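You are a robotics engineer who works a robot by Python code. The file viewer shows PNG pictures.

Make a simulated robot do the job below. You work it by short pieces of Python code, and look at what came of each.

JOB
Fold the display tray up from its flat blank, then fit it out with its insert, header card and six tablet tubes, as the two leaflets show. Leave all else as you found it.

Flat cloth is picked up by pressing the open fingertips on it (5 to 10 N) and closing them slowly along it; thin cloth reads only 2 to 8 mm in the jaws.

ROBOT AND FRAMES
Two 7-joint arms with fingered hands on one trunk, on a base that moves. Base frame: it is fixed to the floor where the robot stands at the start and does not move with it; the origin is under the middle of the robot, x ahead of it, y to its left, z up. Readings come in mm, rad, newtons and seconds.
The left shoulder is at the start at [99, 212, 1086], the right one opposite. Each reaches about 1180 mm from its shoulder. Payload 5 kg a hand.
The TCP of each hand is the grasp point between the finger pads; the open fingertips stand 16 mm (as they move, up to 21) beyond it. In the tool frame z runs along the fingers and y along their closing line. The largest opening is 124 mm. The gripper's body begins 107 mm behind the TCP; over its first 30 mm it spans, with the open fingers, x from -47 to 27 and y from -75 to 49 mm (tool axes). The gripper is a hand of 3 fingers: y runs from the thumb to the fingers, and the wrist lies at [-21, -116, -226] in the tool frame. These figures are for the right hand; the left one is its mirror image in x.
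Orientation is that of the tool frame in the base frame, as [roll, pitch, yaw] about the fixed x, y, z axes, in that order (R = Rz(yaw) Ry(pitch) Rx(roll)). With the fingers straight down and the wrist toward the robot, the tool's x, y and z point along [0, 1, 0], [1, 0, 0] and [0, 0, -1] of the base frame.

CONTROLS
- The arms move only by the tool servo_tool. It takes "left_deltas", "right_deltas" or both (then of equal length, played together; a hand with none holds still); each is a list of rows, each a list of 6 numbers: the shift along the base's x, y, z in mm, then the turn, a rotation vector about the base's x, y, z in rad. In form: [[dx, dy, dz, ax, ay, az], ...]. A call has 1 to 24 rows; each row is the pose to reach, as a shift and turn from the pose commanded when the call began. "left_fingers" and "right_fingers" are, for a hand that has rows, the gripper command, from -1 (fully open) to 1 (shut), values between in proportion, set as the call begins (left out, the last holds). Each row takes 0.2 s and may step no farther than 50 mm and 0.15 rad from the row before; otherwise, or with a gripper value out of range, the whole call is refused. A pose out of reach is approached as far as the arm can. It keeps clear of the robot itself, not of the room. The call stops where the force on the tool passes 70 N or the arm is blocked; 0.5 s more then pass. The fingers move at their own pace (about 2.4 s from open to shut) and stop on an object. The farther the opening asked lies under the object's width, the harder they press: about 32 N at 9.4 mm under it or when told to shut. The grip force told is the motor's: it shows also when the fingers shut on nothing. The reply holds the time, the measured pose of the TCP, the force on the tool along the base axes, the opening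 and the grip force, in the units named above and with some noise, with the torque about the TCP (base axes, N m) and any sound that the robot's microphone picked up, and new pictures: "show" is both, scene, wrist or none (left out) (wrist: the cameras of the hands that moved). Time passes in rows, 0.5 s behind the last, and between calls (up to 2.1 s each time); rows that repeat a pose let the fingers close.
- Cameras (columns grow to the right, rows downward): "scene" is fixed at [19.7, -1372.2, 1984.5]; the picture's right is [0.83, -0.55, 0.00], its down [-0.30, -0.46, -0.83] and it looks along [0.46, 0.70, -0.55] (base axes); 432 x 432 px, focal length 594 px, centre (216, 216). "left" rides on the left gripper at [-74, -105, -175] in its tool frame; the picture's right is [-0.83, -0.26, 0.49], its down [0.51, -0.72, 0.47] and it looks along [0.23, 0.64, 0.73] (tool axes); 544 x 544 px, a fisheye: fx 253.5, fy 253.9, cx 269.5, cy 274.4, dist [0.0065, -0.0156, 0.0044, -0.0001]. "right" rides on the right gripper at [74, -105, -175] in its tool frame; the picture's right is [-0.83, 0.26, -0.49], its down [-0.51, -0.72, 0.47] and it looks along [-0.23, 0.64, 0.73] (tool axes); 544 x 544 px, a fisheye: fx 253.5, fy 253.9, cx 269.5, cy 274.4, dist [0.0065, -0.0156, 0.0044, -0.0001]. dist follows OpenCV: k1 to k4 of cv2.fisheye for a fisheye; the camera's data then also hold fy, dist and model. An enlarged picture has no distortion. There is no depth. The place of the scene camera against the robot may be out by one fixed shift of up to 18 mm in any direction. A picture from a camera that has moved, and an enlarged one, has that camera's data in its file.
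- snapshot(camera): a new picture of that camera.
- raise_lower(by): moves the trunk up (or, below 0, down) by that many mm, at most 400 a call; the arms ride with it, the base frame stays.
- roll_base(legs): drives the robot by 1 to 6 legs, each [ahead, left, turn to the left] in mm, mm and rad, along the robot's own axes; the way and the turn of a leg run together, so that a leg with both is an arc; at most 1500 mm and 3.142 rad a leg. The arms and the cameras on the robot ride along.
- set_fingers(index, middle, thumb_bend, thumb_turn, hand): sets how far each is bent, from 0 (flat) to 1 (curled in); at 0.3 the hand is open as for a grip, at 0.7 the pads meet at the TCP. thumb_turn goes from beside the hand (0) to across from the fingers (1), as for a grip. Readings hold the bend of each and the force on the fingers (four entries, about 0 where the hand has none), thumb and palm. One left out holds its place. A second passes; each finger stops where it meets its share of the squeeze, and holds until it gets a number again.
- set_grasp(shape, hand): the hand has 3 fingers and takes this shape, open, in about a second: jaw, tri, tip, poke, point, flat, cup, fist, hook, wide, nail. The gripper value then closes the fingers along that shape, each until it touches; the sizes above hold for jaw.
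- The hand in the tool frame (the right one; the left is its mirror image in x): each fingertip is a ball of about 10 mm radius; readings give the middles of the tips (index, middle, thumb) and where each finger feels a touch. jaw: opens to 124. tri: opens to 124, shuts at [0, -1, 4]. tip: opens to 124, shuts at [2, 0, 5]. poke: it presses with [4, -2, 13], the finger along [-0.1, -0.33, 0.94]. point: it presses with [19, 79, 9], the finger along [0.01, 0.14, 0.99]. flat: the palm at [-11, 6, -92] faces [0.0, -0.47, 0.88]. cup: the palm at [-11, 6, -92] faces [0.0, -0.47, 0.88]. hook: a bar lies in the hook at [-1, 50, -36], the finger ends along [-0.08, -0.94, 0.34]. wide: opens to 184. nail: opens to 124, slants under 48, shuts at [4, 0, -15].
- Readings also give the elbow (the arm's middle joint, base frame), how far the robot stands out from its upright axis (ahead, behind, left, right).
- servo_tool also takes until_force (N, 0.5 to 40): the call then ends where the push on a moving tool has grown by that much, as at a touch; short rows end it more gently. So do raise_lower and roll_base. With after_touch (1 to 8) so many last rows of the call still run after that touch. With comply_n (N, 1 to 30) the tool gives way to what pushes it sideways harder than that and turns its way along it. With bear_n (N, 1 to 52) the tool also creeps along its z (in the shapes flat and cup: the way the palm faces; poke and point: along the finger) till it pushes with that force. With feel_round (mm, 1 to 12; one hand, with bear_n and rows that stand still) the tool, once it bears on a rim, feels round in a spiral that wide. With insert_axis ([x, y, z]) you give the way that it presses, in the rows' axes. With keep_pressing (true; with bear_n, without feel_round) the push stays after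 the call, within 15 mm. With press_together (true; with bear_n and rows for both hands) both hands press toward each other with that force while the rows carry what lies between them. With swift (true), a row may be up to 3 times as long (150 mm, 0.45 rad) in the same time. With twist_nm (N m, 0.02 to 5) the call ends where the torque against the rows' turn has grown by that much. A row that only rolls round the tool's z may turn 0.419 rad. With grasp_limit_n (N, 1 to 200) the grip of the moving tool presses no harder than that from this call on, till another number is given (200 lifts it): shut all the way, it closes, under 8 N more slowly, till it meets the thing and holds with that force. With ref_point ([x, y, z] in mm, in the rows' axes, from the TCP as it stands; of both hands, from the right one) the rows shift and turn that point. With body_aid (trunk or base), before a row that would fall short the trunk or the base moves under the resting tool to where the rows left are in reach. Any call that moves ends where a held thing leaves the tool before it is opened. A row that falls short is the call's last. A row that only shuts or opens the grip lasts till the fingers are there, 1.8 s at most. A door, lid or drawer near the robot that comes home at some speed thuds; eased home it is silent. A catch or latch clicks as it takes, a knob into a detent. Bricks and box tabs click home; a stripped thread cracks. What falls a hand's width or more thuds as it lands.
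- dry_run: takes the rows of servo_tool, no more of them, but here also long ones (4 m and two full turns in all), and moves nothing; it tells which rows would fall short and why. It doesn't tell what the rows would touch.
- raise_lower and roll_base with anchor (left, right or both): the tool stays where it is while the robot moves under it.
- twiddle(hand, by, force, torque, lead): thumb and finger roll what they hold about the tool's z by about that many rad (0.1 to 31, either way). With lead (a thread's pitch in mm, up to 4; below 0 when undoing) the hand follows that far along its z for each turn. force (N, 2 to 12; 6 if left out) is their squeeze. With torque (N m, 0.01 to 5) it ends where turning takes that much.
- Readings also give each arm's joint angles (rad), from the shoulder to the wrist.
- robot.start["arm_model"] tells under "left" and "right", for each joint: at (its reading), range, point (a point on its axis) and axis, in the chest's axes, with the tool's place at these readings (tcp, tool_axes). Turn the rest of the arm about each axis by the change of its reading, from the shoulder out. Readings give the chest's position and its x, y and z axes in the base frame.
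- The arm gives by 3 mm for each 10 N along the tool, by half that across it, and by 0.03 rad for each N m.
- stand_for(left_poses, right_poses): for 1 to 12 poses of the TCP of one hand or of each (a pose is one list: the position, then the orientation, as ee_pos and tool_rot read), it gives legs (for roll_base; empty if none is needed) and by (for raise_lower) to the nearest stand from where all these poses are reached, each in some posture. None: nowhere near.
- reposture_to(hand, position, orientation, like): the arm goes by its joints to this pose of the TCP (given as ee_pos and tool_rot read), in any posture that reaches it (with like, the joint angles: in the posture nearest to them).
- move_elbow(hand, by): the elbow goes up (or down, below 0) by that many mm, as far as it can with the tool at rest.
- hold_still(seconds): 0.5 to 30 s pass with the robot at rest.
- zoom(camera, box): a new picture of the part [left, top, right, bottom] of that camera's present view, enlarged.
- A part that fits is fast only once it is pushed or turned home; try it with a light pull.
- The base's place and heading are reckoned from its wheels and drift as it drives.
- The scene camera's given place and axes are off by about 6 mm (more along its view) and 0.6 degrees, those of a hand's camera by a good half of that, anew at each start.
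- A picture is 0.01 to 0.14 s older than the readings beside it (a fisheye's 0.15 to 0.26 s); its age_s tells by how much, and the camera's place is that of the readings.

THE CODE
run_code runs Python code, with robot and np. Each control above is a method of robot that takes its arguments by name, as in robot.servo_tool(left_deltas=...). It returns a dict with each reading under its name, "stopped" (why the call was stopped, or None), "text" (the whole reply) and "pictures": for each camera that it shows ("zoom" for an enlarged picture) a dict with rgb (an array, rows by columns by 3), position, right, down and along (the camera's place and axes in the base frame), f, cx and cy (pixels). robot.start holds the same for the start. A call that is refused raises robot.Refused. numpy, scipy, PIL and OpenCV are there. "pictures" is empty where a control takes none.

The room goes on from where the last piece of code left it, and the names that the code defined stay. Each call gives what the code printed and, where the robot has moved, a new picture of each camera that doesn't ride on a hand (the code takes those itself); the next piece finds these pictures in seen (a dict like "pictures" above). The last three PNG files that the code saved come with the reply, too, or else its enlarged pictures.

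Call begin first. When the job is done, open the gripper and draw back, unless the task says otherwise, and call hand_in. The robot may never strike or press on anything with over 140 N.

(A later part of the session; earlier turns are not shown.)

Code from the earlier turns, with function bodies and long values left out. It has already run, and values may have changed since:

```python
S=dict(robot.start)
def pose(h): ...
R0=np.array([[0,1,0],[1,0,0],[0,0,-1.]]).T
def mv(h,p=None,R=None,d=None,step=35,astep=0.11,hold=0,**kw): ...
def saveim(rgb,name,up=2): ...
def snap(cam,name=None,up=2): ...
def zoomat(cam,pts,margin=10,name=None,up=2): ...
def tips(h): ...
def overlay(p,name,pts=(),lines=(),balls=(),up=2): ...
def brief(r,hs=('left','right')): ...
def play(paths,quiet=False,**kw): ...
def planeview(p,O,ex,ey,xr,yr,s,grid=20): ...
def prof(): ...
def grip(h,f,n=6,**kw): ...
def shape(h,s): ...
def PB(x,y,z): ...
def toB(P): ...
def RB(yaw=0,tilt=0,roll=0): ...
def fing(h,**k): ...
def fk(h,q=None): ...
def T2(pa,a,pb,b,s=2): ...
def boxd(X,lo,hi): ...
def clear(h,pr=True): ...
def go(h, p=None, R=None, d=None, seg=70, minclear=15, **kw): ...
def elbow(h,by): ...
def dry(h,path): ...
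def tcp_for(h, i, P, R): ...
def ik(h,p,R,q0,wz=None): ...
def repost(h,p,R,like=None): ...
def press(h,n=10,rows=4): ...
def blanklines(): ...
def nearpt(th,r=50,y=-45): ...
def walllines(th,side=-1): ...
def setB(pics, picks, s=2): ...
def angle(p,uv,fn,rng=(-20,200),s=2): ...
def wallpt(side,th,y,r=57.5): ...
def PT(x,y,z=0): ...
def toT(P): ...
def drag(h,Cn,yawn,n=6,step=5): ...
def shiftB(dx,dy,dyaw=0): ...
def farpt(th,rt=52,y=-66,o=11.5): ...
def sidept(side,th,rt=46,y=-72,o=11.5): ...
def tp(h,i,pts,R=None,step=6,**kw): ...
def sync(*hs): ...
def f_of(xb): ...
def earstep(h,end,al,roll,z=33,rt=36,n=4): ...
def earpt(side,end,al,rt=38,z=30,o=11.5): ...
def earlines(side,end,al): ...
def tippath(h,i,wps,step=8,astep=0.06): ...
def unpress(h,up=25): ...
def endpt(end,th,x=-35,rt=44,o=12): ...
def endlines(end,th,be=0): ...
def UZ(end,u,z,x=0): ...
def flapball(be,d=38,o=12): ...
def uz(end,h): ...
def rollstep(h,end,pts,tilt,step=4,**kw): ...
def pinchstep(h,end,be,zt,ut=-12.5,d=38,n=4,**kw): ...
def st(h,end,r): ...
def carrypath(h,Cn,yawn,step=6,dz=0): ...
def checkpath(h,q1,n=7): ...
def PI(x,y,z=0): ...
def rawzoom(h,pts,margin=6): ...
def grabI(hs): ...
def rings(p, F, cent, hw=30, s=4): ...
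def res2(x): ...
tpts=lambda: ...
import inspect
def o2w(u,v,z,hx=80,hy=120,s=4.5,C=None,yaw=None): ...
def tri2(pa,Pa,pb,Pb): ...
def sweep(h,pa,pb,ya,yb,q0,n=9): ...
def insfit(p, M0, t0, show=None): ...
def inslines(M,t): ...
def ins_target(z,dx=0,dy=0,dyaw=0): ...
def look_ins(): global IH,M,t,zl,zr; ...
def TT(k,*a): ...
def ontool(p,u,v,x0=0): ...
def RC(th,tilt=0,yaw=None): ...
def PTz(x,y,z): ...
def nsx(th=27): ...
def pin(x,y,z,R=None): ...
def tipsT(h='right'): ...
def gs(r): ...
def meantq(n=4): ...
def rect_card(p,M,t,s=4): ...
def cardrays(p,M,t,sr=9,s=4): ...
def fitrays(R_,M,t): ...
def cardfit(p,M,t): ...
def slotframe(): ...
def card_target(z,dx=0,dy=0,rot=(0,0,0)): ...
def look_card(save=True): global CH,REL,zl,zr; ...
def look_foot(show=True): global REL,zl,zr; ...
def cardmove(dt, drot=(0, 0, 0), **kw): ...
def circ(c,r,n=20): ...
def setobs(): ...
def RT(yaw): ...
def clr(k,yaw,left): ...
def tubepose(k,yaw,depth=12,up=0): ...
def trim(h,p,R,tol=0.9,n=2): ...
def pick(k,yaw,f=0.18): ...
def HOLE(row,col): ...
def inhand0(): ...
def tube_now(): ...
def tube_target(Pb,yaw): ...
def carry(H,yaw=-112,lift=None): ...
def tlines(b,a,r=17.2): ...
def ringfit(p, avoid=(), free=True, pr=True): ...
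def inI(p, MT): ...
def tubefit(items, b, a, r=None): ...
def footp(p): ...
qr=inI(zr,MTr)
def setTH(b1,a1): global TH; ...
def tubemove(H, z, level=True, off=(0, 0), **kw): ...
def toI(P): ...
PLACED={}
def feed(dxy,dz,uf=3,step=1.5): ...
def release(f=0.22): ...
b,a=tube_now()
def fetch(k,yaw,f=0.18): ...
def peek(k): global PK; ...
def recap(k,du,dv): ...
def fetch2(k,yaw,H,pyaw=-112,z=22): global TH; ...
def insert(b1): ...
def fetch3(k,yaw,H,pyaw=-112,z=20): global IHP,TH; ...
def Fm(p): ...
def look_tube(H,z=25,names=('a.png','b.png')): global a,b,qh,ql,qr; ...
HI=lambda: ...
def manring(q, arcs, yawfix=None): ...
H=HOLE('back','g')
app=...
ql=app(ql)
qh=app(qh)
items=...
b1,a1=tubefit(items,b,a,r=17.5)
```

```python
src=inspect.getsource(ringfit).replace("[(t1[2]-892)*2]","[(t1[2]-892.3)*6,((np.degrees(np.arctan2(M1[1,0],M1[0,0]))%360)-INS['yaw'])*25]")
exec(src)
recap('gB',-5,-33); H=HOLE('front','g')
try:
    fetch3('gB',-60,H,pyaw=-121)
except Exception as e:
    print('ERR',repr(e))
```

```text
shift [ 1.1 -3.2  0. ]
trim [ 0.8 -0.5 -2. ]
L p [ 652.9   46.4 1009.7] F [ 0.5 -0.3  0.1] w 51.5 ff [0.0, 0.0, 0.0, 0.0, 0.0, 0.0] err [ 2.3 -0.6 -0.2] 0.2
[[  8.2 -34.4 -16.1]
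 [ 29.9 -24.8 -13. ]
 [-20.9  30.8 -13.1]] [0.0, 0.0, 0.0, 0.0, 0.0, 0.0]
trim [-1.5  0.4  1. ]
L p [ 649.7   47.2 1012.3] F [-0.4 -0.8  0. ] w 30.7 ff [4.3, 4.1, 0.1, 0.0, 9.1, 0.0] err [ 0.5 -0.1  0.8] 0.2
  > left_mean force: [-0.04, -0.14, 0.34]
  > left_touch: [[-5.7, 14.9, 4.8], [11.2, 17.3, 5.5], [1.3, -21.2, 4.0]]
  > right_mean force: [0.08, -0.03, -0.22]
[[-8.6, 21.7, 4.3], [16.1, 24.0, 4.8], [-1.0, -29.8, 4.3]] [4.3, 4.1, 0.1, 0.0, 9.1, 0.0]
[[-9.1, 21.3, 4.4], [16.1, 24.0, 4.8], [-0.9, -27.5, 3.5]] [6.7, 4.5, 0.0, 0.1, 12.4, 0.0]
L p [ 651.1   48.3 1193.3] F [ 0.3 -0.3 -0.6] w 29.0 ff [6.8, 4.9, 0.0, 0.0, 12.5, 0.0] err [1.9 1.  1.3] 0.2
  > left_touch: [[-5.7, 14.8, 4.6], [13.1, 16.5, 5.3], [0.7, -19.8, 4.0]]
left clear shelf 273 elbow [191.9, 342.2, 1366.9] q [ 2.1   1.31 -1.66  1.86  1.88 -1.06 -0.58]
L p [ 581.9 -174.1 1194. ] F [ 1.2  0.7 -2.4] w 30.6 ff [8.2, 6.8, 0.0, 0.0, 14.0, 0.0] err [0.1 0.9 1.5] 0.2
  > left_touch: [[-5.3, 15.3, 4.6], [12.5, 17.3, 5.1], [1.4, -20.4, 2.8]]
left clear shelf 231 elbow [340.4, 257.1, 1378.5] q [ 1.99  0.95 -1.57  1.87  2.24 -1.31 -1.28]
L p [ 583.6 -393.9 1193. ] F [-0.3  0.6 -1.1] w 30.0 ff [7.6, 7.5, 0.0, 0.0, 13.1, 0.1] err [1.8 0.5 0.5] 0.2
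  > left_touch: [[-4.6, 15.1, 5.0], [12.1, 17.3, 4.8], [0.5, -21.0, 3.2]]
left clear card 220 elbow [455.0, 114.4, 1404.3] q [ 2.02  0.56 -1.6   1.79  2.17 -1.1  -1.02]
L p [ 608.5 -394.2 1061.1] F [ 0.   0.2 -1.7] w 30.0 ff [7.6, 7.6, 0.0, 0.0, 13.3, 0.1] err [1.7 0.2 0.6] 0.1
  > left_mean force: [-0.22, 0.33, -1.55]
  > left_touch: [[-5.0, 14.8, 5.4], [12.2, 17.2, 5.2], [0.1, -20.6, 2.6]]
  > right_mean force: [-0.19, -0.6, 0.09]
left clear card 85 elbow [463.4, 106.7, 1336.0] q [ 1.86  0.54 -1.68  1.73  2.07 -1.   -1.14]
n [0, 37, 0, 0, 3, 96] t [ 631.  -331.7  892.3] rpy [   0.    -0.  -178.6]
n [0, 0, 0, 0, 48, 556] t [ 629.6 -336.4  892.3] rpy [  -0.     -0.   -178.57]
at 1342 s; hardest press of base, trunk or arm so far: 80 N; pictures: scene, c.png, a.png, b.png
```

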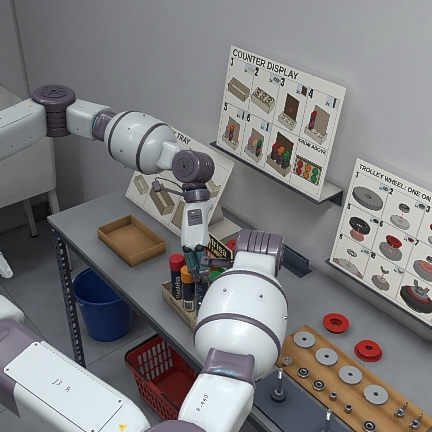

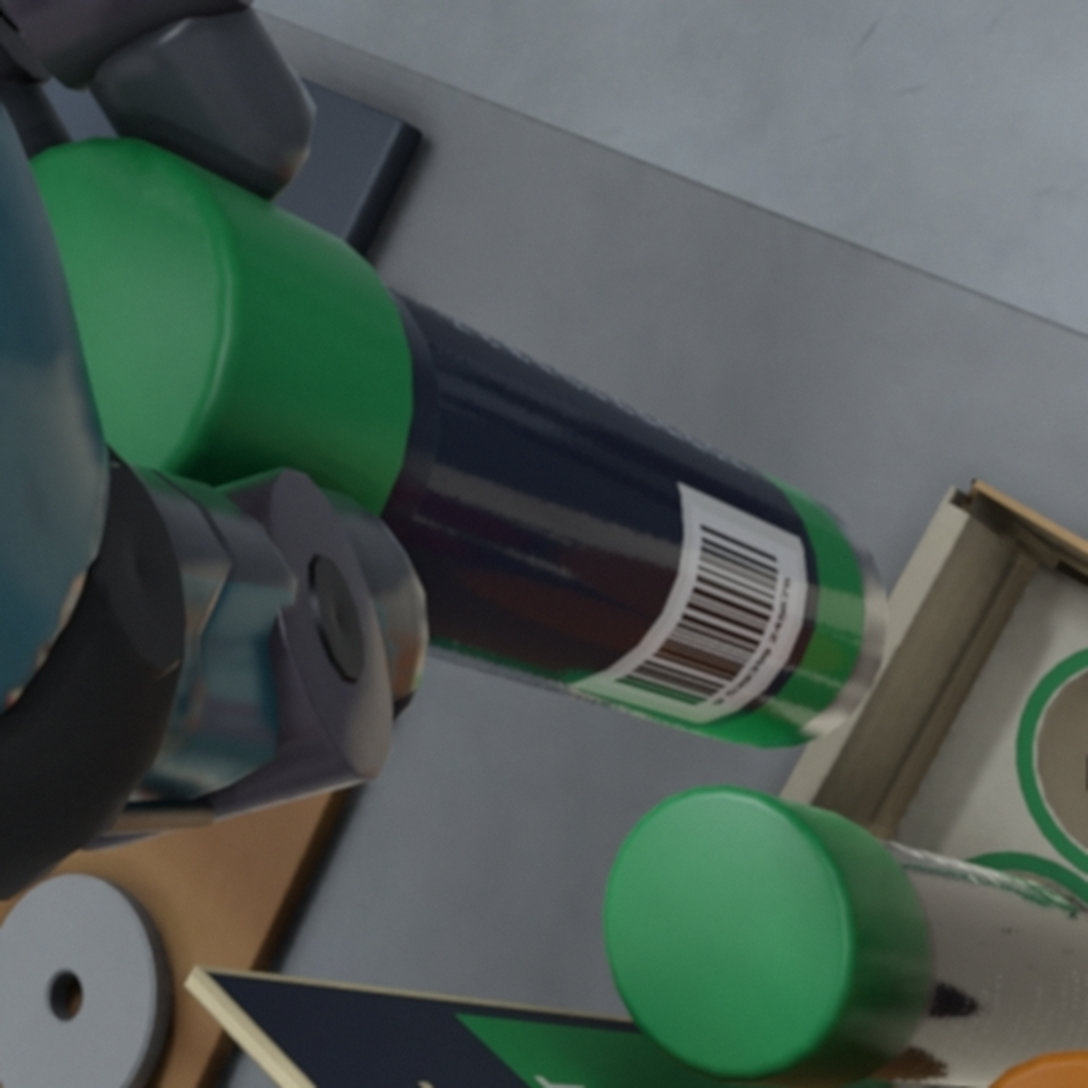

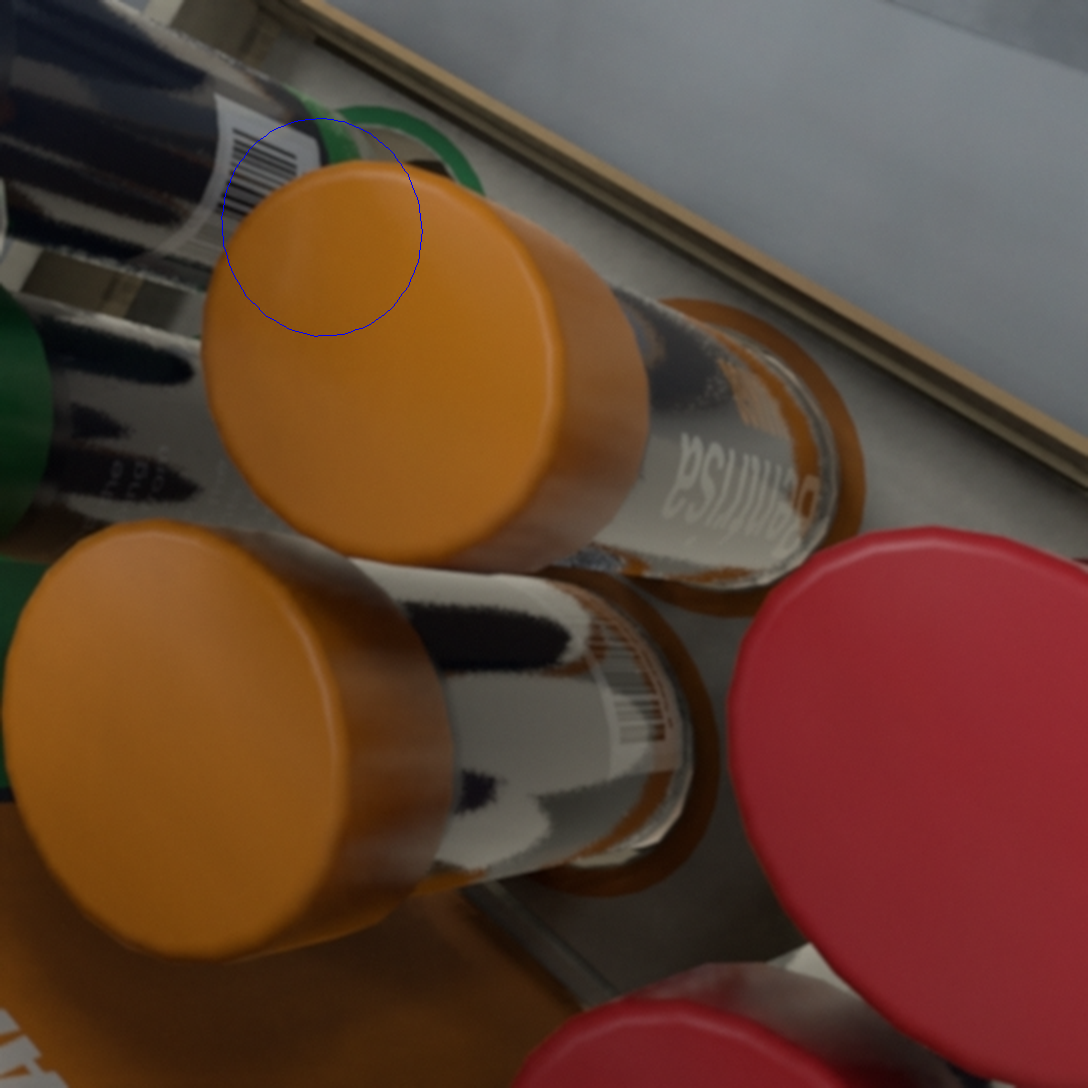

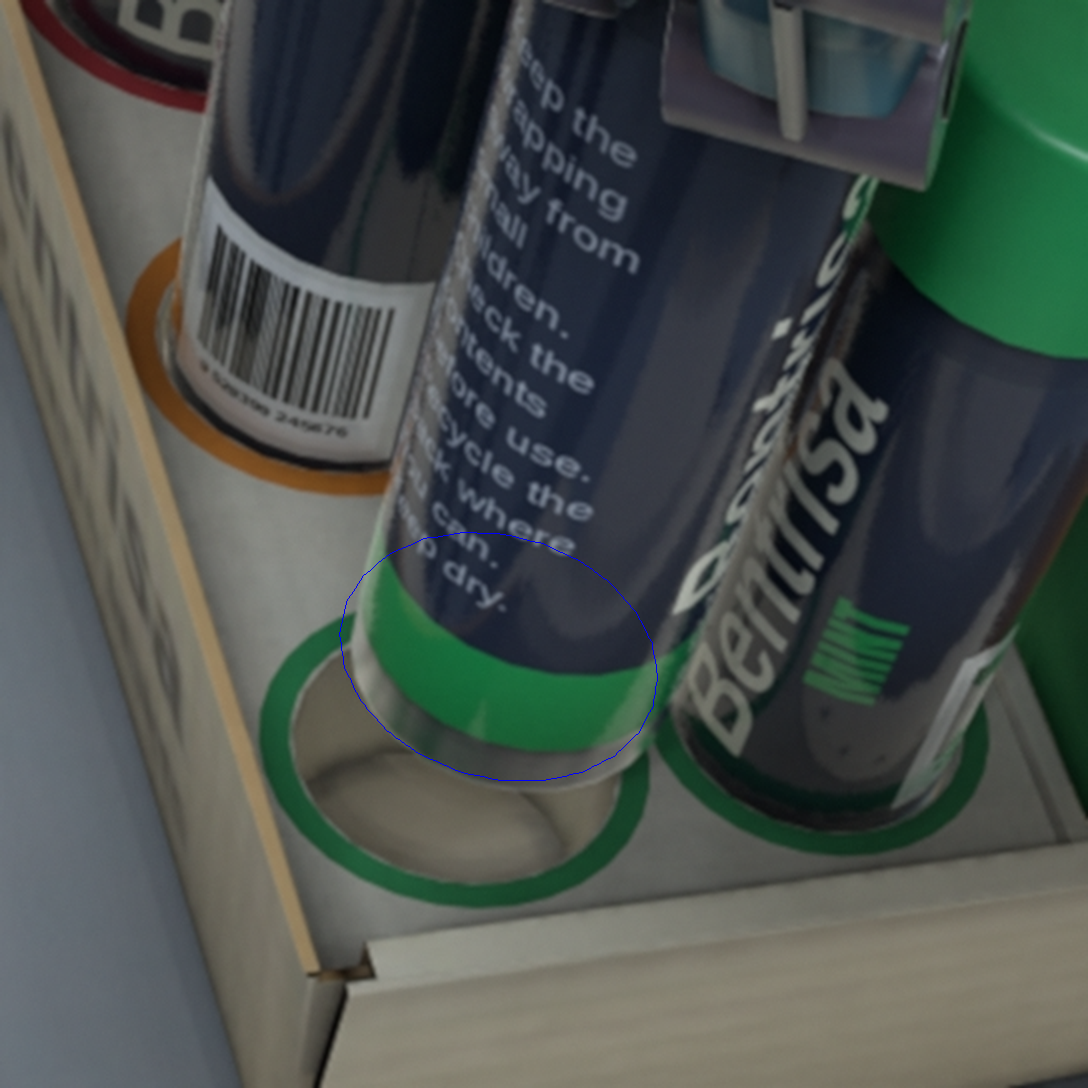

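```python
app=manring(ql,[(('front','o',22.1),[(660,301),(720,302),(775,330),(825,378),(857,440),(865,495),(745,616),(700,613)]),(('back','o',22.1),[(650,603),(690,660),(715,725),(718,785),(698,845),(655,887),(600,897)]),(('front','g',22.1),[(340,110),(380,106),(425,122),(462,153),(484,192)])]); ql=app(ql); qh=app(qh)
HP=[('foot',[(840,520),(872,555),(887,605),(884,655),(865,698),(833,730),(798,746)]),('side',[(398,290),(600,390),(780,477),(435,655),(570,692),(735,742)]),('cap',[(387,287),(406,330),(413,395),(403,460),(381,513)])]
items=HI()+[(qr,'foot',[(351,655),(362,695),(400,742),(460,777),(525,789),(585,783),(630,760)]),(qr,'side',[(515,20),(450,260),(385,495),(360,605),(872,200),(790,400),(700,620)])]
b1,a1=tubefit(items,b,a,r=17.5); print(b1-H,a1, b-H, a)
import inspect
```

```text
ring corr [-0.45  1.25  0.08] [-0.3  0.2 -0.3 -0.3 -0.2  0.  -0.3 -0.3  0.4 -0.2 -0.1 -0.  -0.   0.1 -0.3 -0.6 -0.1 -0.   0.2  0.3]
r 17.0 res [-0.3  0.2  0.1  0.1  0.  -0.  -0.1  0.   0.2  0.7 -0.4 -0.6 -0.3  0.1  0.2  0.1  0.1  0.1 -0.2 -0.1 -0.1 -0.  -0.2 -0.2 -0.3 -1.1 -0.8 -0.2 -0.4  1.   0.4
 -0.2]
[ 1.2  -3.46 24.58] [-0.    0.02  1.  ] [ 1.62  0.18 20.64] [0. 0. 1.]
at 1342 s; hardest press of base, trunk or arm so far: 80 N; pictures: none, as the robot has not moved
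```

```python
setTH(b1,a1)
tubemove(H,13,step=5,hold=1); tubemove(H,5.5,step=3,hold=3,until_force=2,ff=0.6); look_tube(H)
```

```text
L p [ 608.1 -393.6 1048.9] F [ 0.3  0.2 -1.3] w 30.0 ff [7.6, 7.4, 0.0, 0.1, 13.1, 0.0] err [ 0.8 -0.  -0.7] 0.1
  > left_touch: [[-5.6, 15.1, 5.4], [12.4, 17.5, 5.3], [1.5, -21.6, 2.7]]
foot [ 0.6 -0.2 12.3] lean [0. 0.]
L p [ 606.9 -394.3 1041.9] F [-0.5 -0.1 -1.5] w 30.0 ff [7.5, 7.5, 0.0, 0.1, 13.1, 0.1] err [ 0.  -0.7 -0.7] 0.2
  > left_mean force: [0.02, 0.04, -1.27]
  > left_touch: [[-5.2, 15.1, 5.2], [11.2, 16.7, 4.1], [0.9, -21.2, 3.0]]
  > right_mean force: [-0.11, 0.15, 0.27]
foot [-0.6 -0.9  5.3] lean [0. 0.]
n [0, 81, 0, 0, 0, 11] t [ 631.3 -331.3  892.3] rpy [  -0.     0.  -178.6]
n [0, 0, 0, 0, 32, 187] t [ 629.4 -337.6  892.4] rpy [   0.     -0.01 -178.58]
at 1345 s; hardest press of base, trunk or arm so far: 80 N; pictures: scene, a.png, b.png
```

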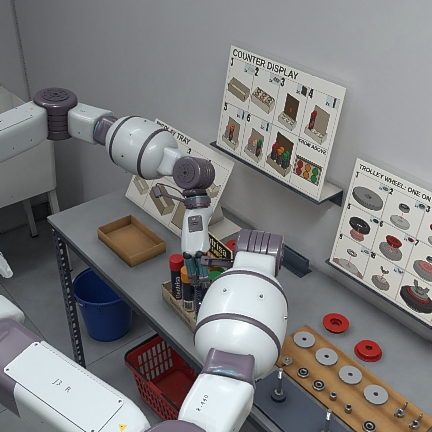

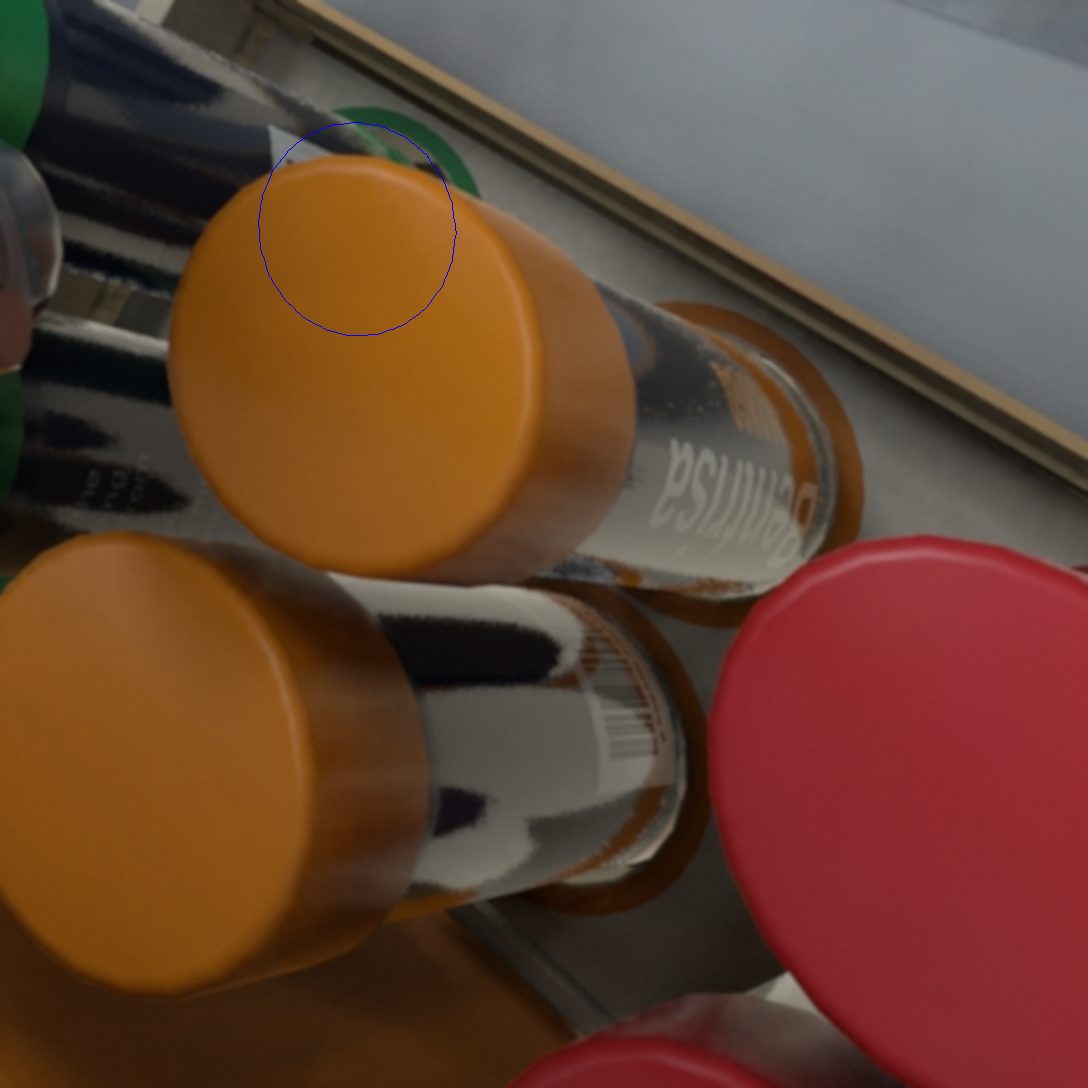

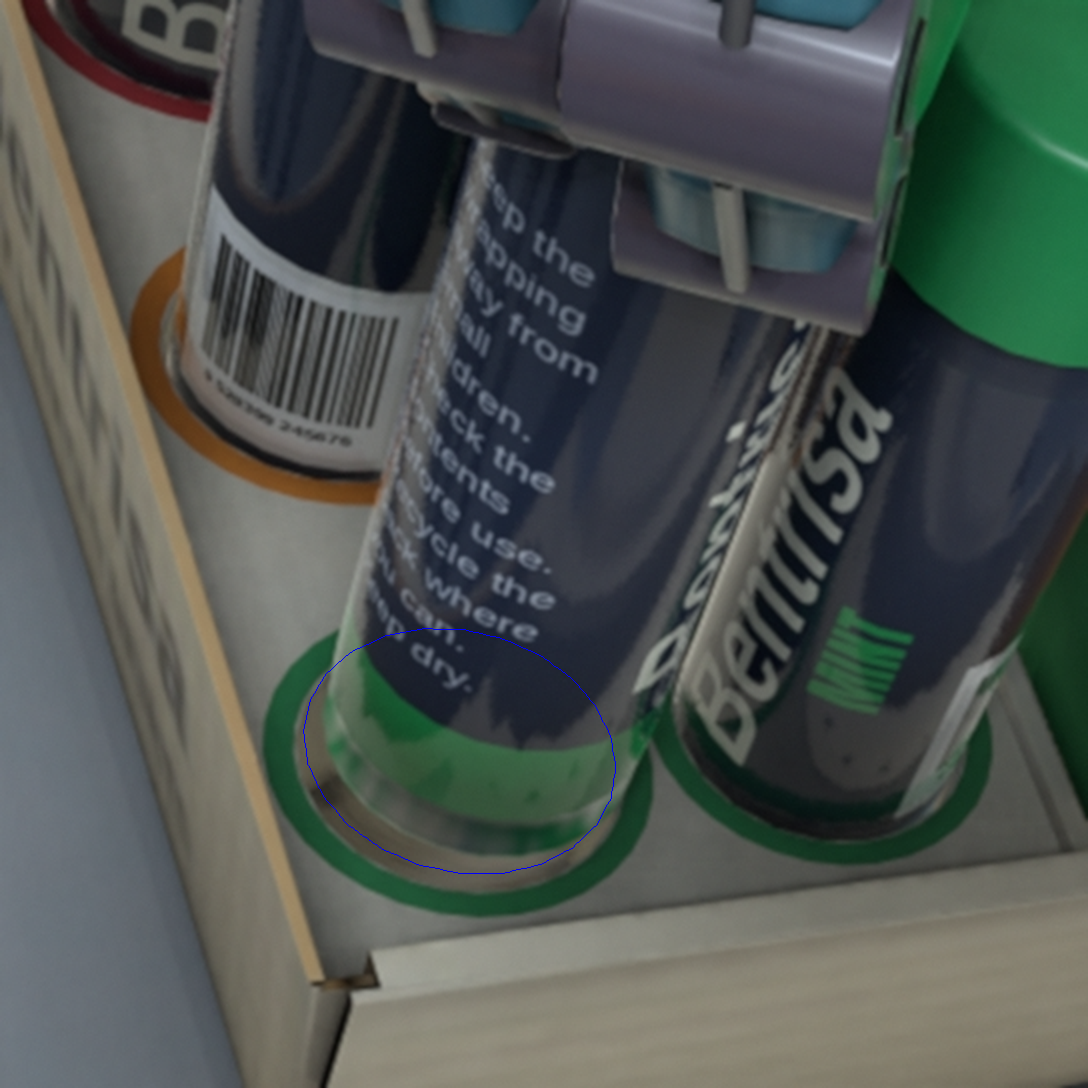

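```python
app=manring(ql,[(('front','o',22.1),[(665,302),(720,303),(775,330),(822,376),(855,440),(864,495),(745,626),(700,624)]),(('back','o',22.1),[(640,600),(682,660),(706,715),(690,835),(655,890),(600,914)]),(('front','g',22.1),[(340,111),(380,107),(425,124),(460,155),(481,194)])]); ql=app(ql); qh=app(qh)
app2=manring(qr,[(('front','g',22.1),[(263,740),(280,815),(340,875),(420,908),(490,916),(570,897),(635,845),(653,790),(290,668)]),(('back','g',22.1),[(660,755),(720,820),(800,857),(860,862),(930,840),(980,790),(991,735)]),(('front','o',22.1),[(131,335),(150,280),(150,410),(210,465),(290,498),(365,505)])]); qr=app2(qr)
items=HI()+[(qr,'foot',[(326,722),(340,765),(380,808),(440,845),(500,856),(560,847),(605,820)]),(qr,'side',[(475,140),(415,370),(372,520),(335,665),(820,330),(740,530),(660,715)])]
b1,a1=tubefit(items,b,a,r=17.5); print(b1-H,a1, b-H, a)
for q,n in zip((ql,qr),('a.png','b.png')): overlay(q,n,lines=tlines(b1,a1,17.5))
```

```text
ring corr [-0.57  1.67  0.12] [-0.3  0.3  0.1 -0.1 -0.1  0.1  0.1  0.1  1.   0.1  0.1 -1.2 -0.2  0.3 -0.8 -0.2 -0.1  0.1  0.1]
ring corr [-0.49 -0.85 -0.16] [-0.1  0.4  0.2 -0.2 -0.2 -0.4 -0.1 -0.1 -0.2 -0.  -0.2 -0.1 -0.2 -0.6 -0.4 -0.2 -0.8 -0.9  0.2  0.3  0.3  0.2]
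r 17.0 res [-0.2  0.3  0.2  0.1  0.  -0.1 -0.1  0.1  0.3  0.9 -0.2 -0.5 -0.3  0.   0.1  0.1  0.1  0.2 -0.1 -0.3 -0.7 -0.1 -0.   0.  -0.1 -0.3 -0.3  0.1 -0.   0.9  0.9
  0.2]
[ 1.35 -0.17  6.58] [-0. -0.  1.] [-0.64 -0.87  5.27] [0. 0. 1.]
at 1345 s; hardest press of base, trunk or arm so far: 80 N; pictures: a.png, b.png
```

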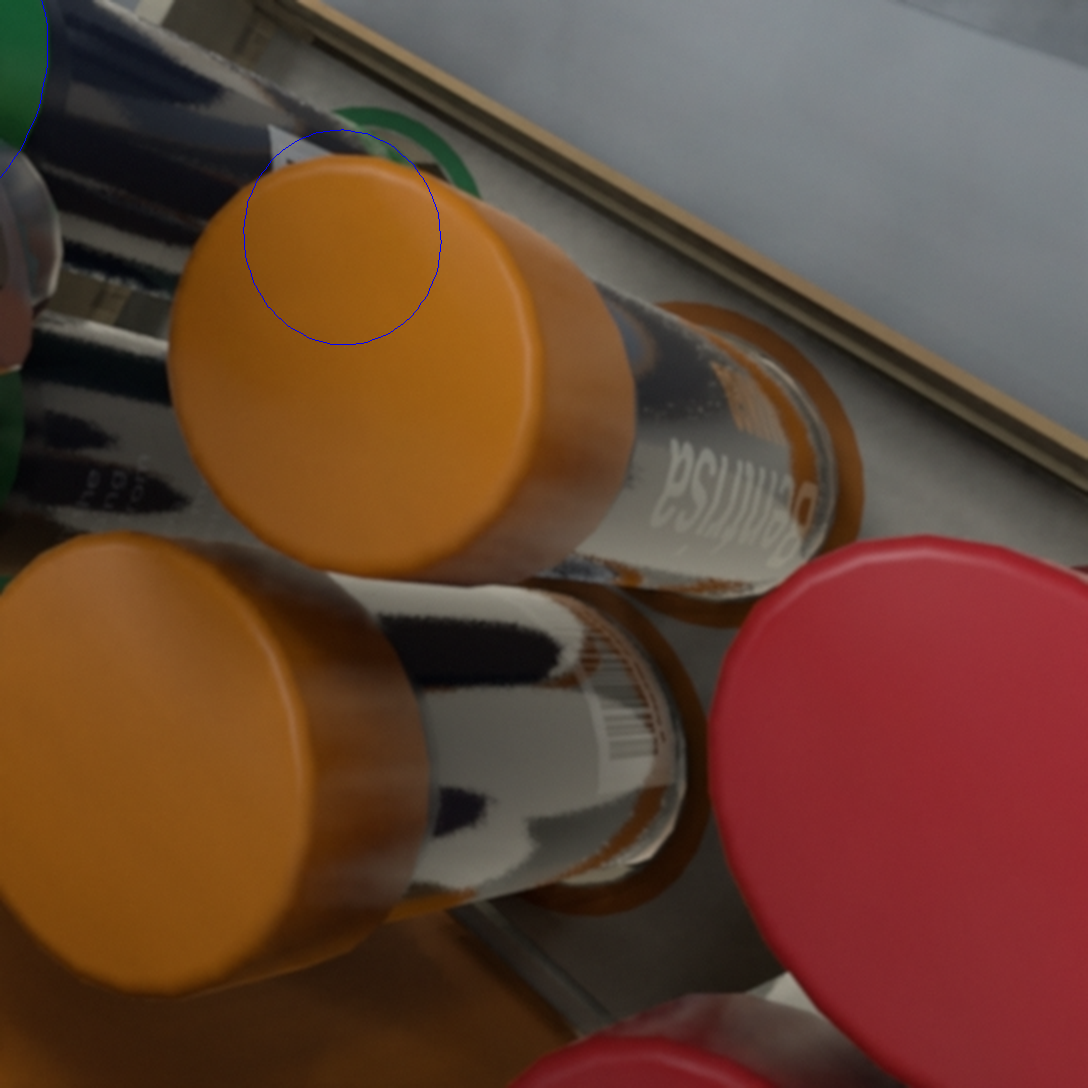

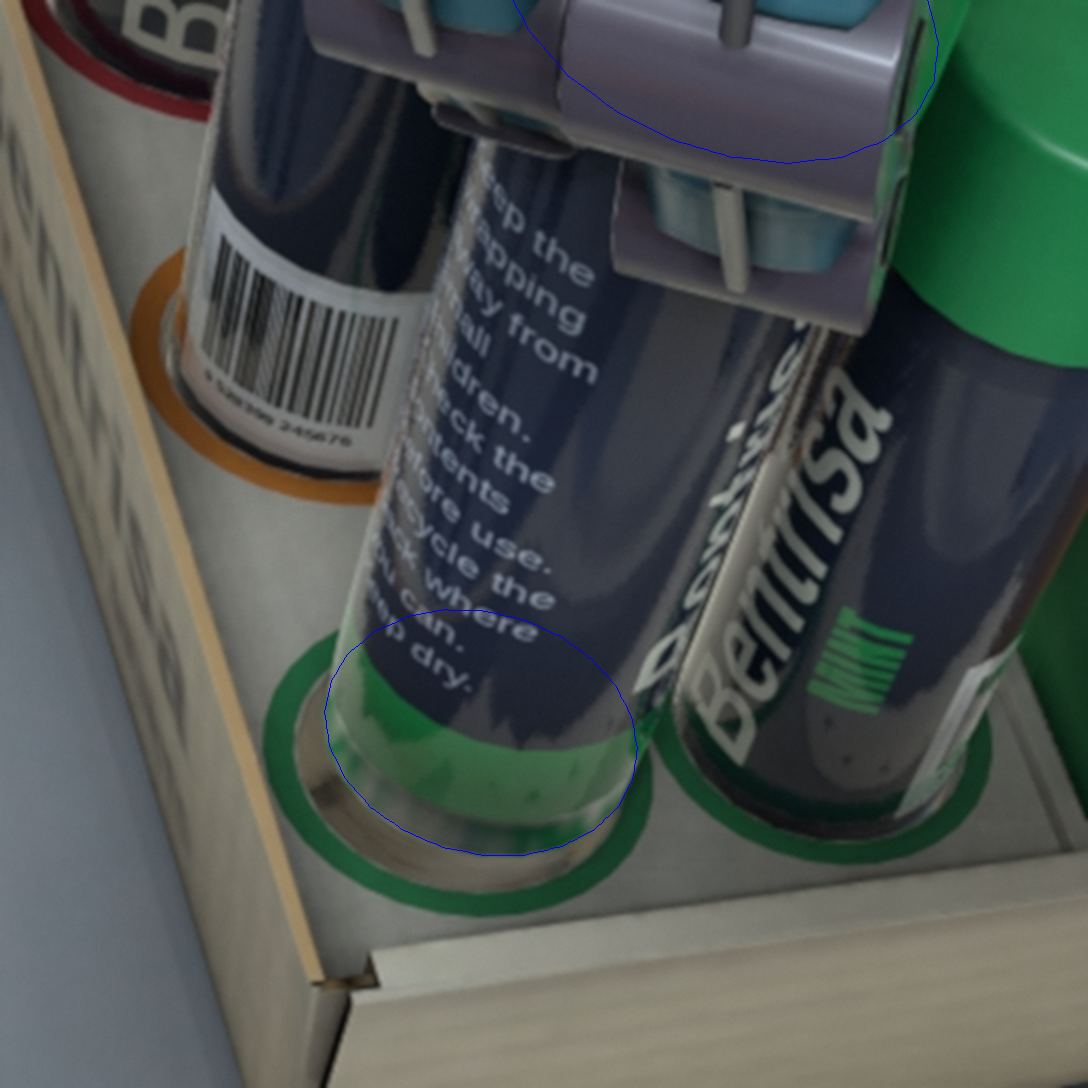

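```python
setTH(b1,a1); insert(b1)
```

```text
L p [ 606.5 -393.8 1028.5] F [ 0.1  0.1 -1.8] w 30.0 ff [7.6, 7.5, 0.0, 0.0, 13.0, 0.1] err [ 0.8 -0.4 -0.5] 0.2
  > left_touch: [[-4.4, 14.6, 5.0], [11.9, 16.7, 5.6], [1.4, -21.6, 3.3]]
foot [ 0.9  0.3 -6.8] lean [-0. -0.] [7.6, 7.5, 0.0, 0.0, 13.0, 0.1]
L p [ 605.8 -393.7 1008.9] F [-0.8  0.9 -0.2] w 30.5 ff [7.7, 7.7, 0.1, 0.0, 13.5, 0.0] err [ 0.5 -0.2  8.1] 0.2
STOPPED stopped in row 13 (left hand): the force on the tool changed by as much as was asked; the commanded pose now lies on the row's line, as far along as the tool got
  > left_touch: [[-4.7, 15.2, 4.9], [12.3, 16.5, 3.8], [1.1, -21.5, 3.8]]
  > stopped in row 13 (left hand): the force on the tool changed by as much as was asked; the commanded pose now lies on the row's line, as far along as the tool got
foot [  0.2   0.4 -26.4] lean [-0. -0.] [7.7, 7.7, 0.1, 0.0, 13.5, 0.0]
n [0, 139, 0, 0, 0, 0] t [ 648.9 -338.2  892.3] rpy [   0.     0.  -178.6]
n [0, 0, 0, 0, 29, 3] t [ 629.3 -336.5  892.3] rpy [   0.     0.  -178.6]
at 1351 s; hardest press of base, trunk or arm so far: 80 N; pictures: scene, a.png, b.png
```

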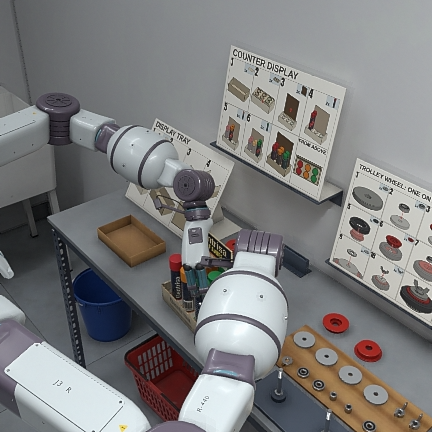

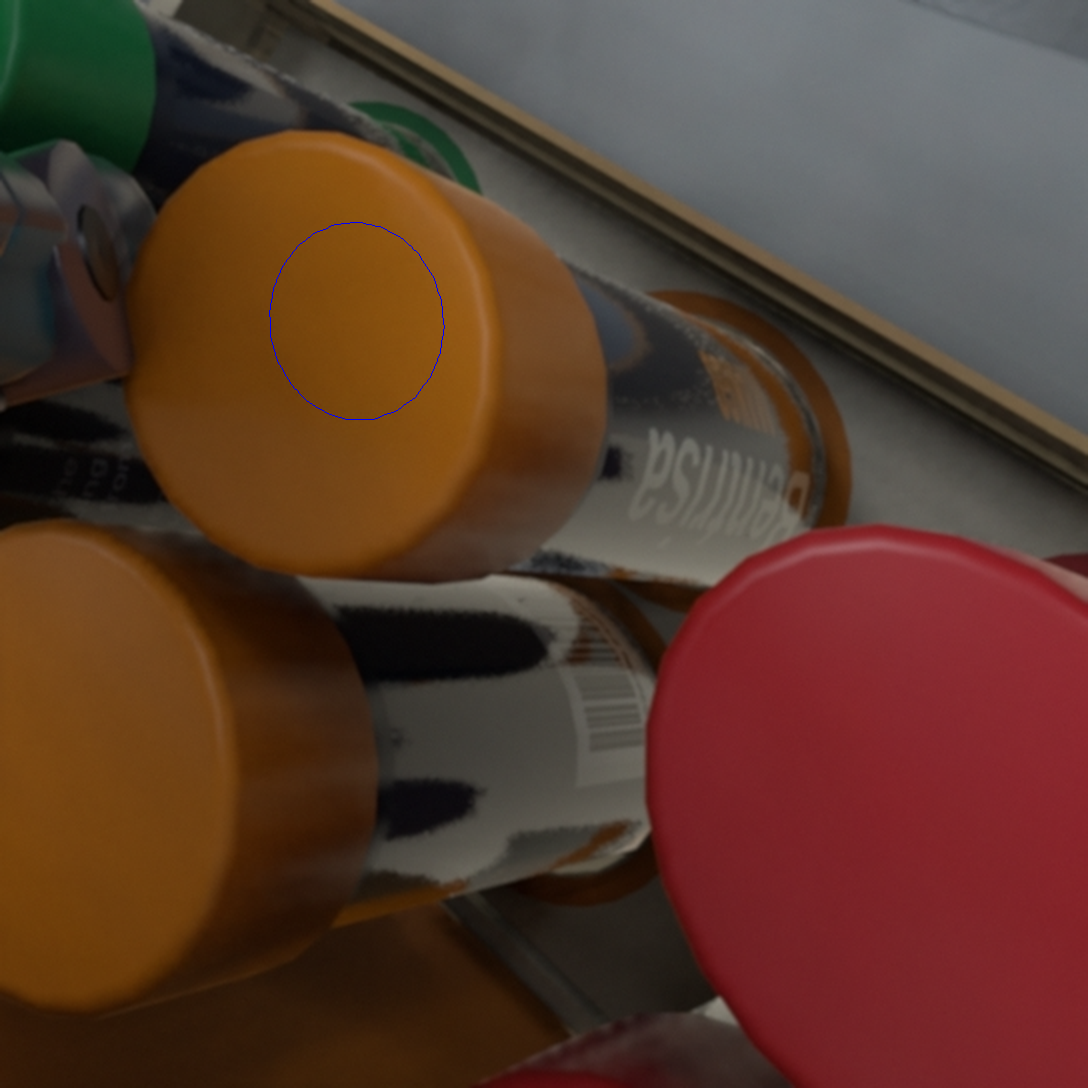

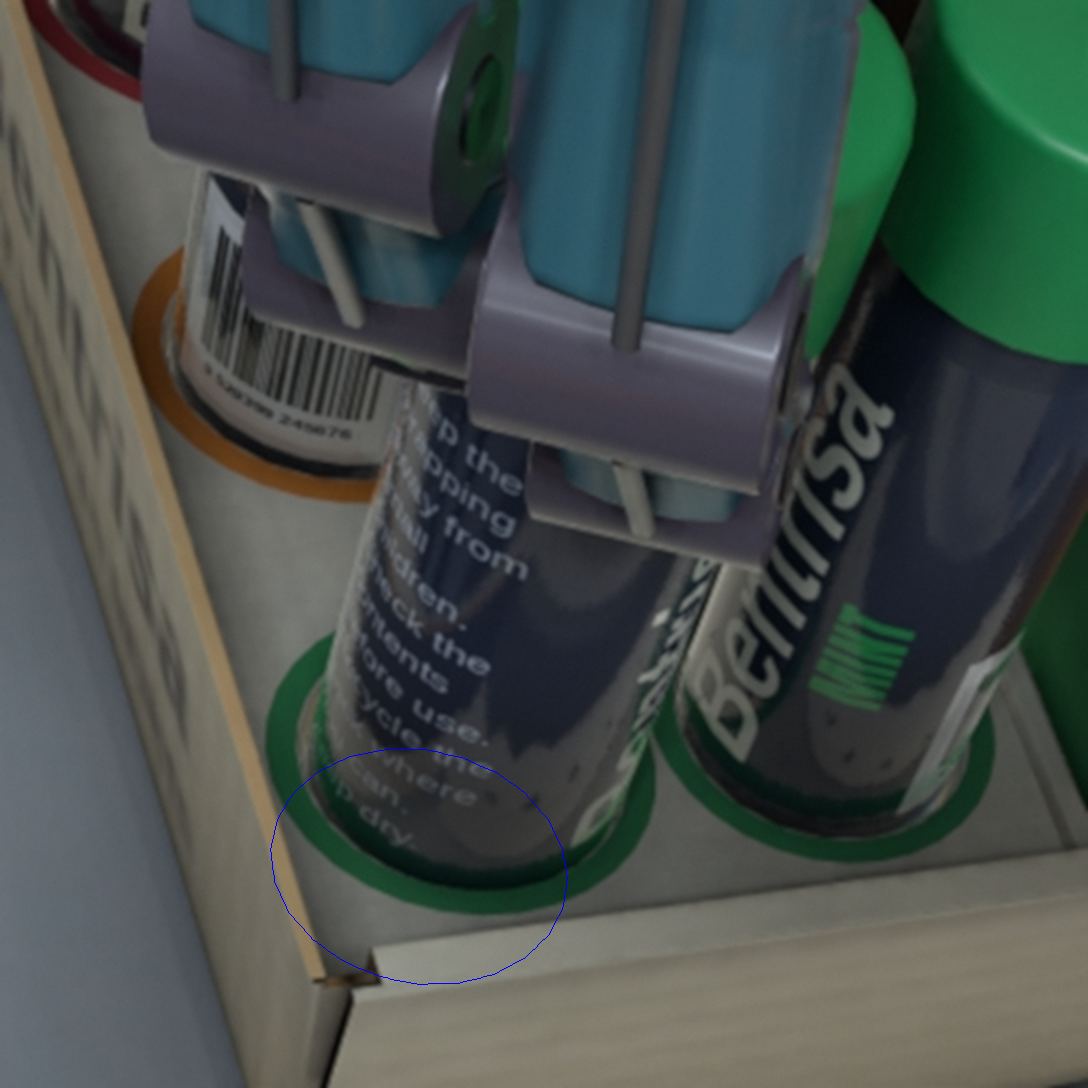

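```python
release(0.29); PLACED[('front','g')]=(H+[0,0,-28],np.array([0,0,1.]))
print(pose('left'),pose('right'))
snap('right','a.png'); snap('left','b.png')
```

```text
[[-9.5, 31.9, 5.6], [16.2, 32.7, 5.0], [0.6, -34.2, 3.8]] [0.0, 0.1, 0.0, 0.0, 0.2, 0.0]
L p [ 581.6 -394.  1098.7] F [ 0.1 -0.2 -0.9] w 44.5 ff [0.0, 0.0, 0.0, 0.0, 0.0, 0.1] err [ 1.  -0.4 -0.1] 0.2
(array([ 581.6, -394. , 1098.7]), array([[ 0.85, -0.51,  0.12],
       [-0.51, -0.86, -0.06],
       [ 0.13, -0.01, -0.99]])) (array([ 615.1, -599.5, 1104.5]), array([[-0.71,  0.71,  0.  ],
       [ 0.71,  0.71,  0.  ],
       [-0.  ,  0.  , -1.  ]]))
at 1356 s; hardest press of base, trunk or arm so far: 80 N; pictures: scene, a.png, b.png
```

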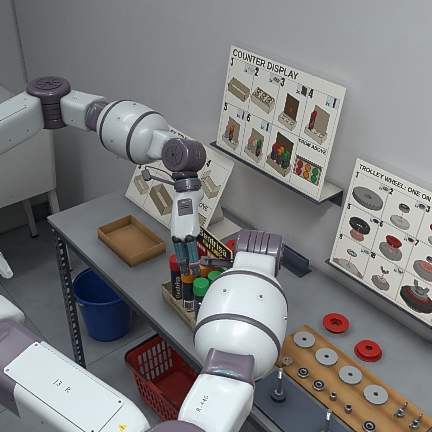

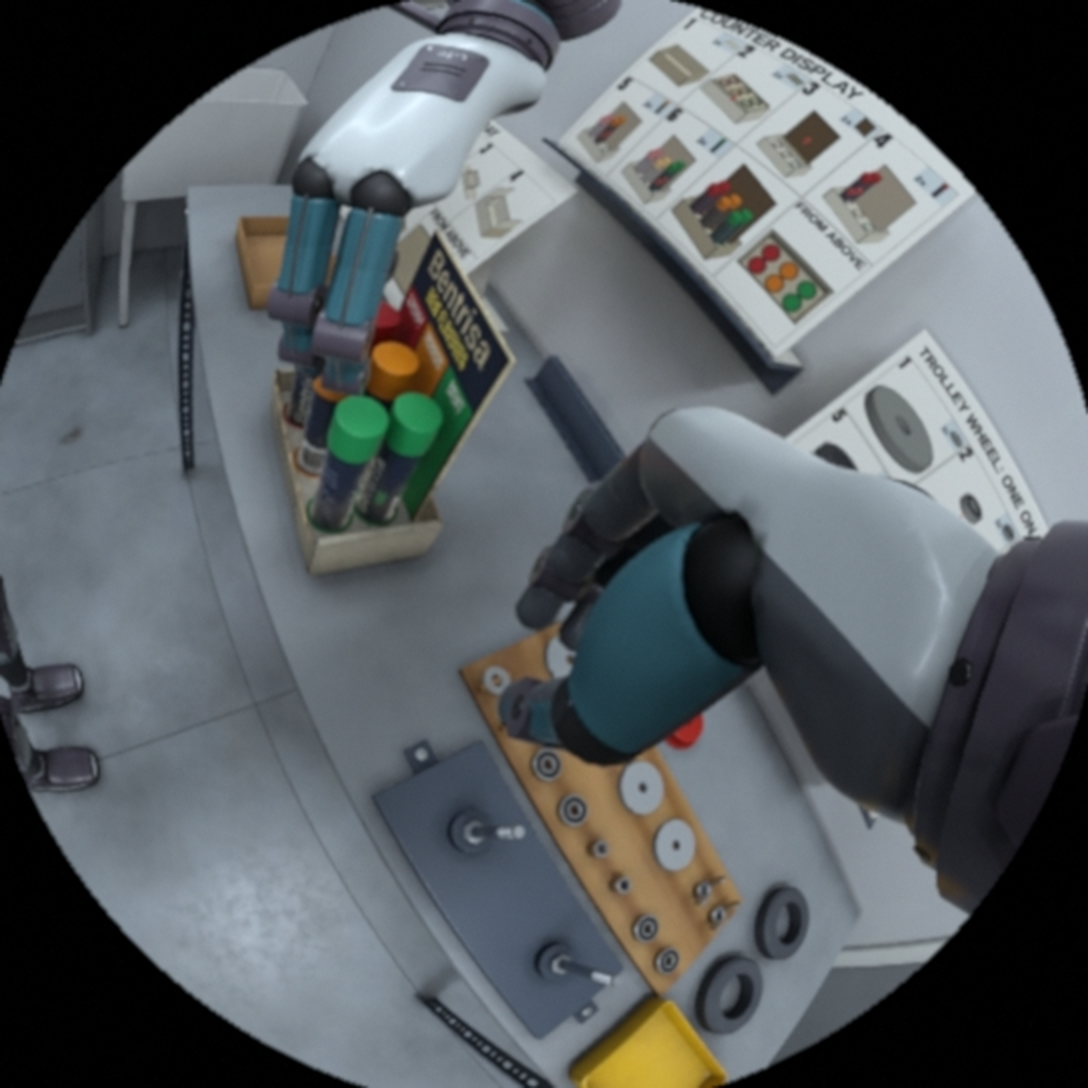

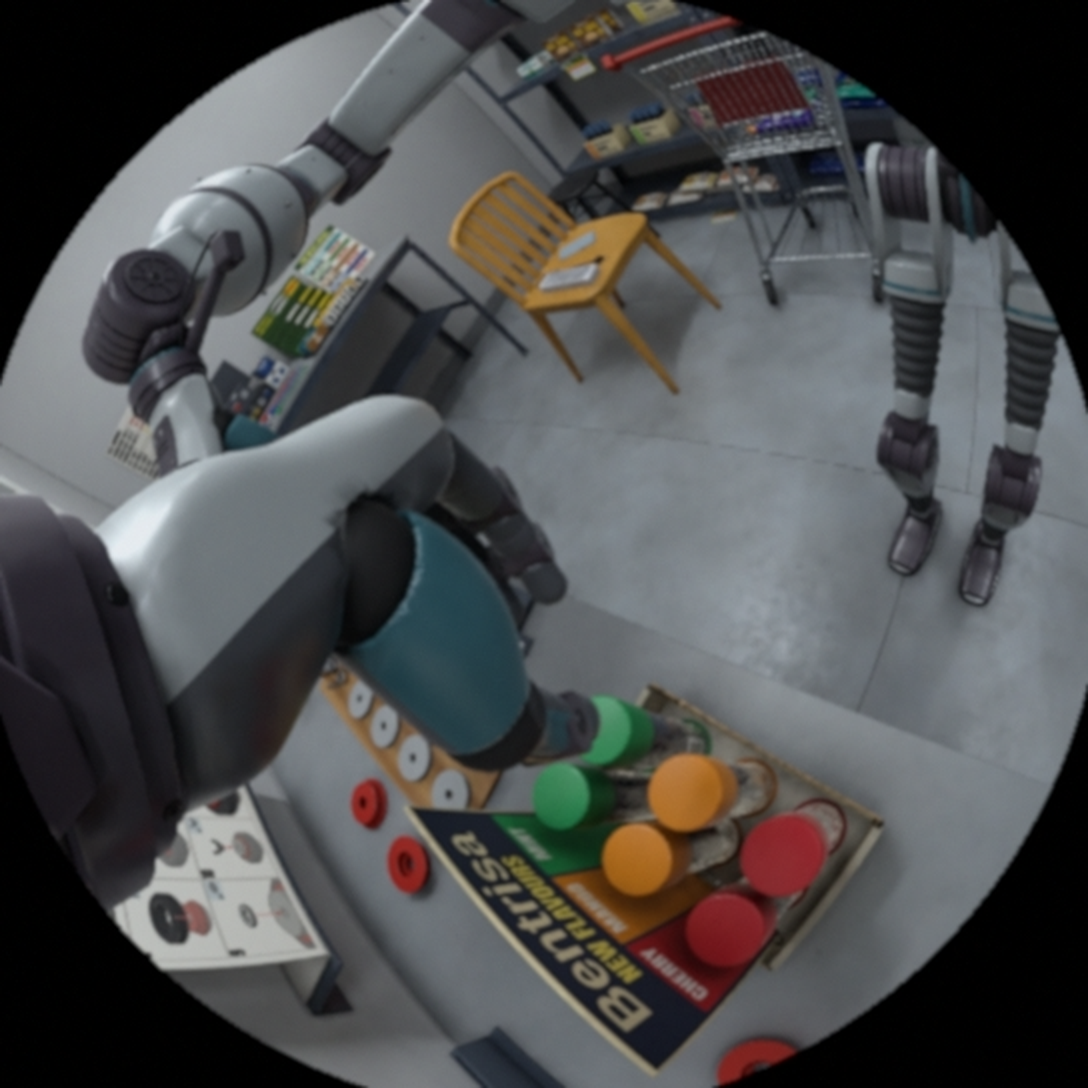

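```python
mv('left',d=[-20,0,70],step=25,until_force=8)
print(S['left_elbow'] if 'left_elbow' in S else [k for k in S])
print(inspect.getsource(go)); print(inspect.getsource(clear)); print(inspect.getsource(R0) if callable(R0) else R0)
saveim(robot.start['pictures']['scene']['rgb'],'a.png',2)
```

```text
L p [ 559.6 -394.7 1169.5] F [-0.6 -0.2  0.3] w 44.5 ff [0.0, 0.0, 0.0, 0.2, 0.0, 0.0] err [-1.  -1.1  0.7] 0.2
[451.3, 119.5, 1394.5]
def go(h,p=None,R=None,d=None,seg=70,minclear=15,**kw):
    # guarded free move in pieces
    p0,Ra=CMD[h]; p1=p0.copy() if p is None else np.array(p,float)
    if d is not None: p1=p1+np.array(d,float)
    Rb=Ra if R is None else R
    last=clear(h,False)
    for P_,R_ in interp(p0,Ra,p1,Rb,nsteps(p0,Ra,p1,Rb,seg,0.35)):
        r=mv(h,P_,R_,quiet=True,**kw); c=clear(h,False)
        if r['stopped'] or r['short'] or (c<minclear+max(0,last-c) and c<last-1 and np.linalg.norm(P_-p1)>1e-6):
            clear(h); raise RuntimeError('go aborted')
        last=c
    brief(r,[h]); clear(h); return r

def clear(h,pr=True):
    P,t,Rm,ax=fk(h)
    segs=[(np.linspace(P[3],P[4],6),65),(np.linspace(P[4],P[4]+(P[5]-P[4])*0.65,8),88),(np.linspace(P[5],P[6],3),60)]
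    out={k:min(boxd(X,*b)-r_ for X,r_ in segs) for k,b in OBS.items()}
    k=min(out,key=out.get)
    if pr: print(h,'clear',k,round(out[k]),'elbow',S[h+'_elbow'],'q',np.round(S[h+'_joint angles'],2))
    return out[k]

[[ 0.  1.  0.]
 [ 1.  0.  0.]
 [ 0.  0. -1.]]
at 1360 s; hardest press of base, trunk or arm so far: 80 N; pictures: scene, a.png
```

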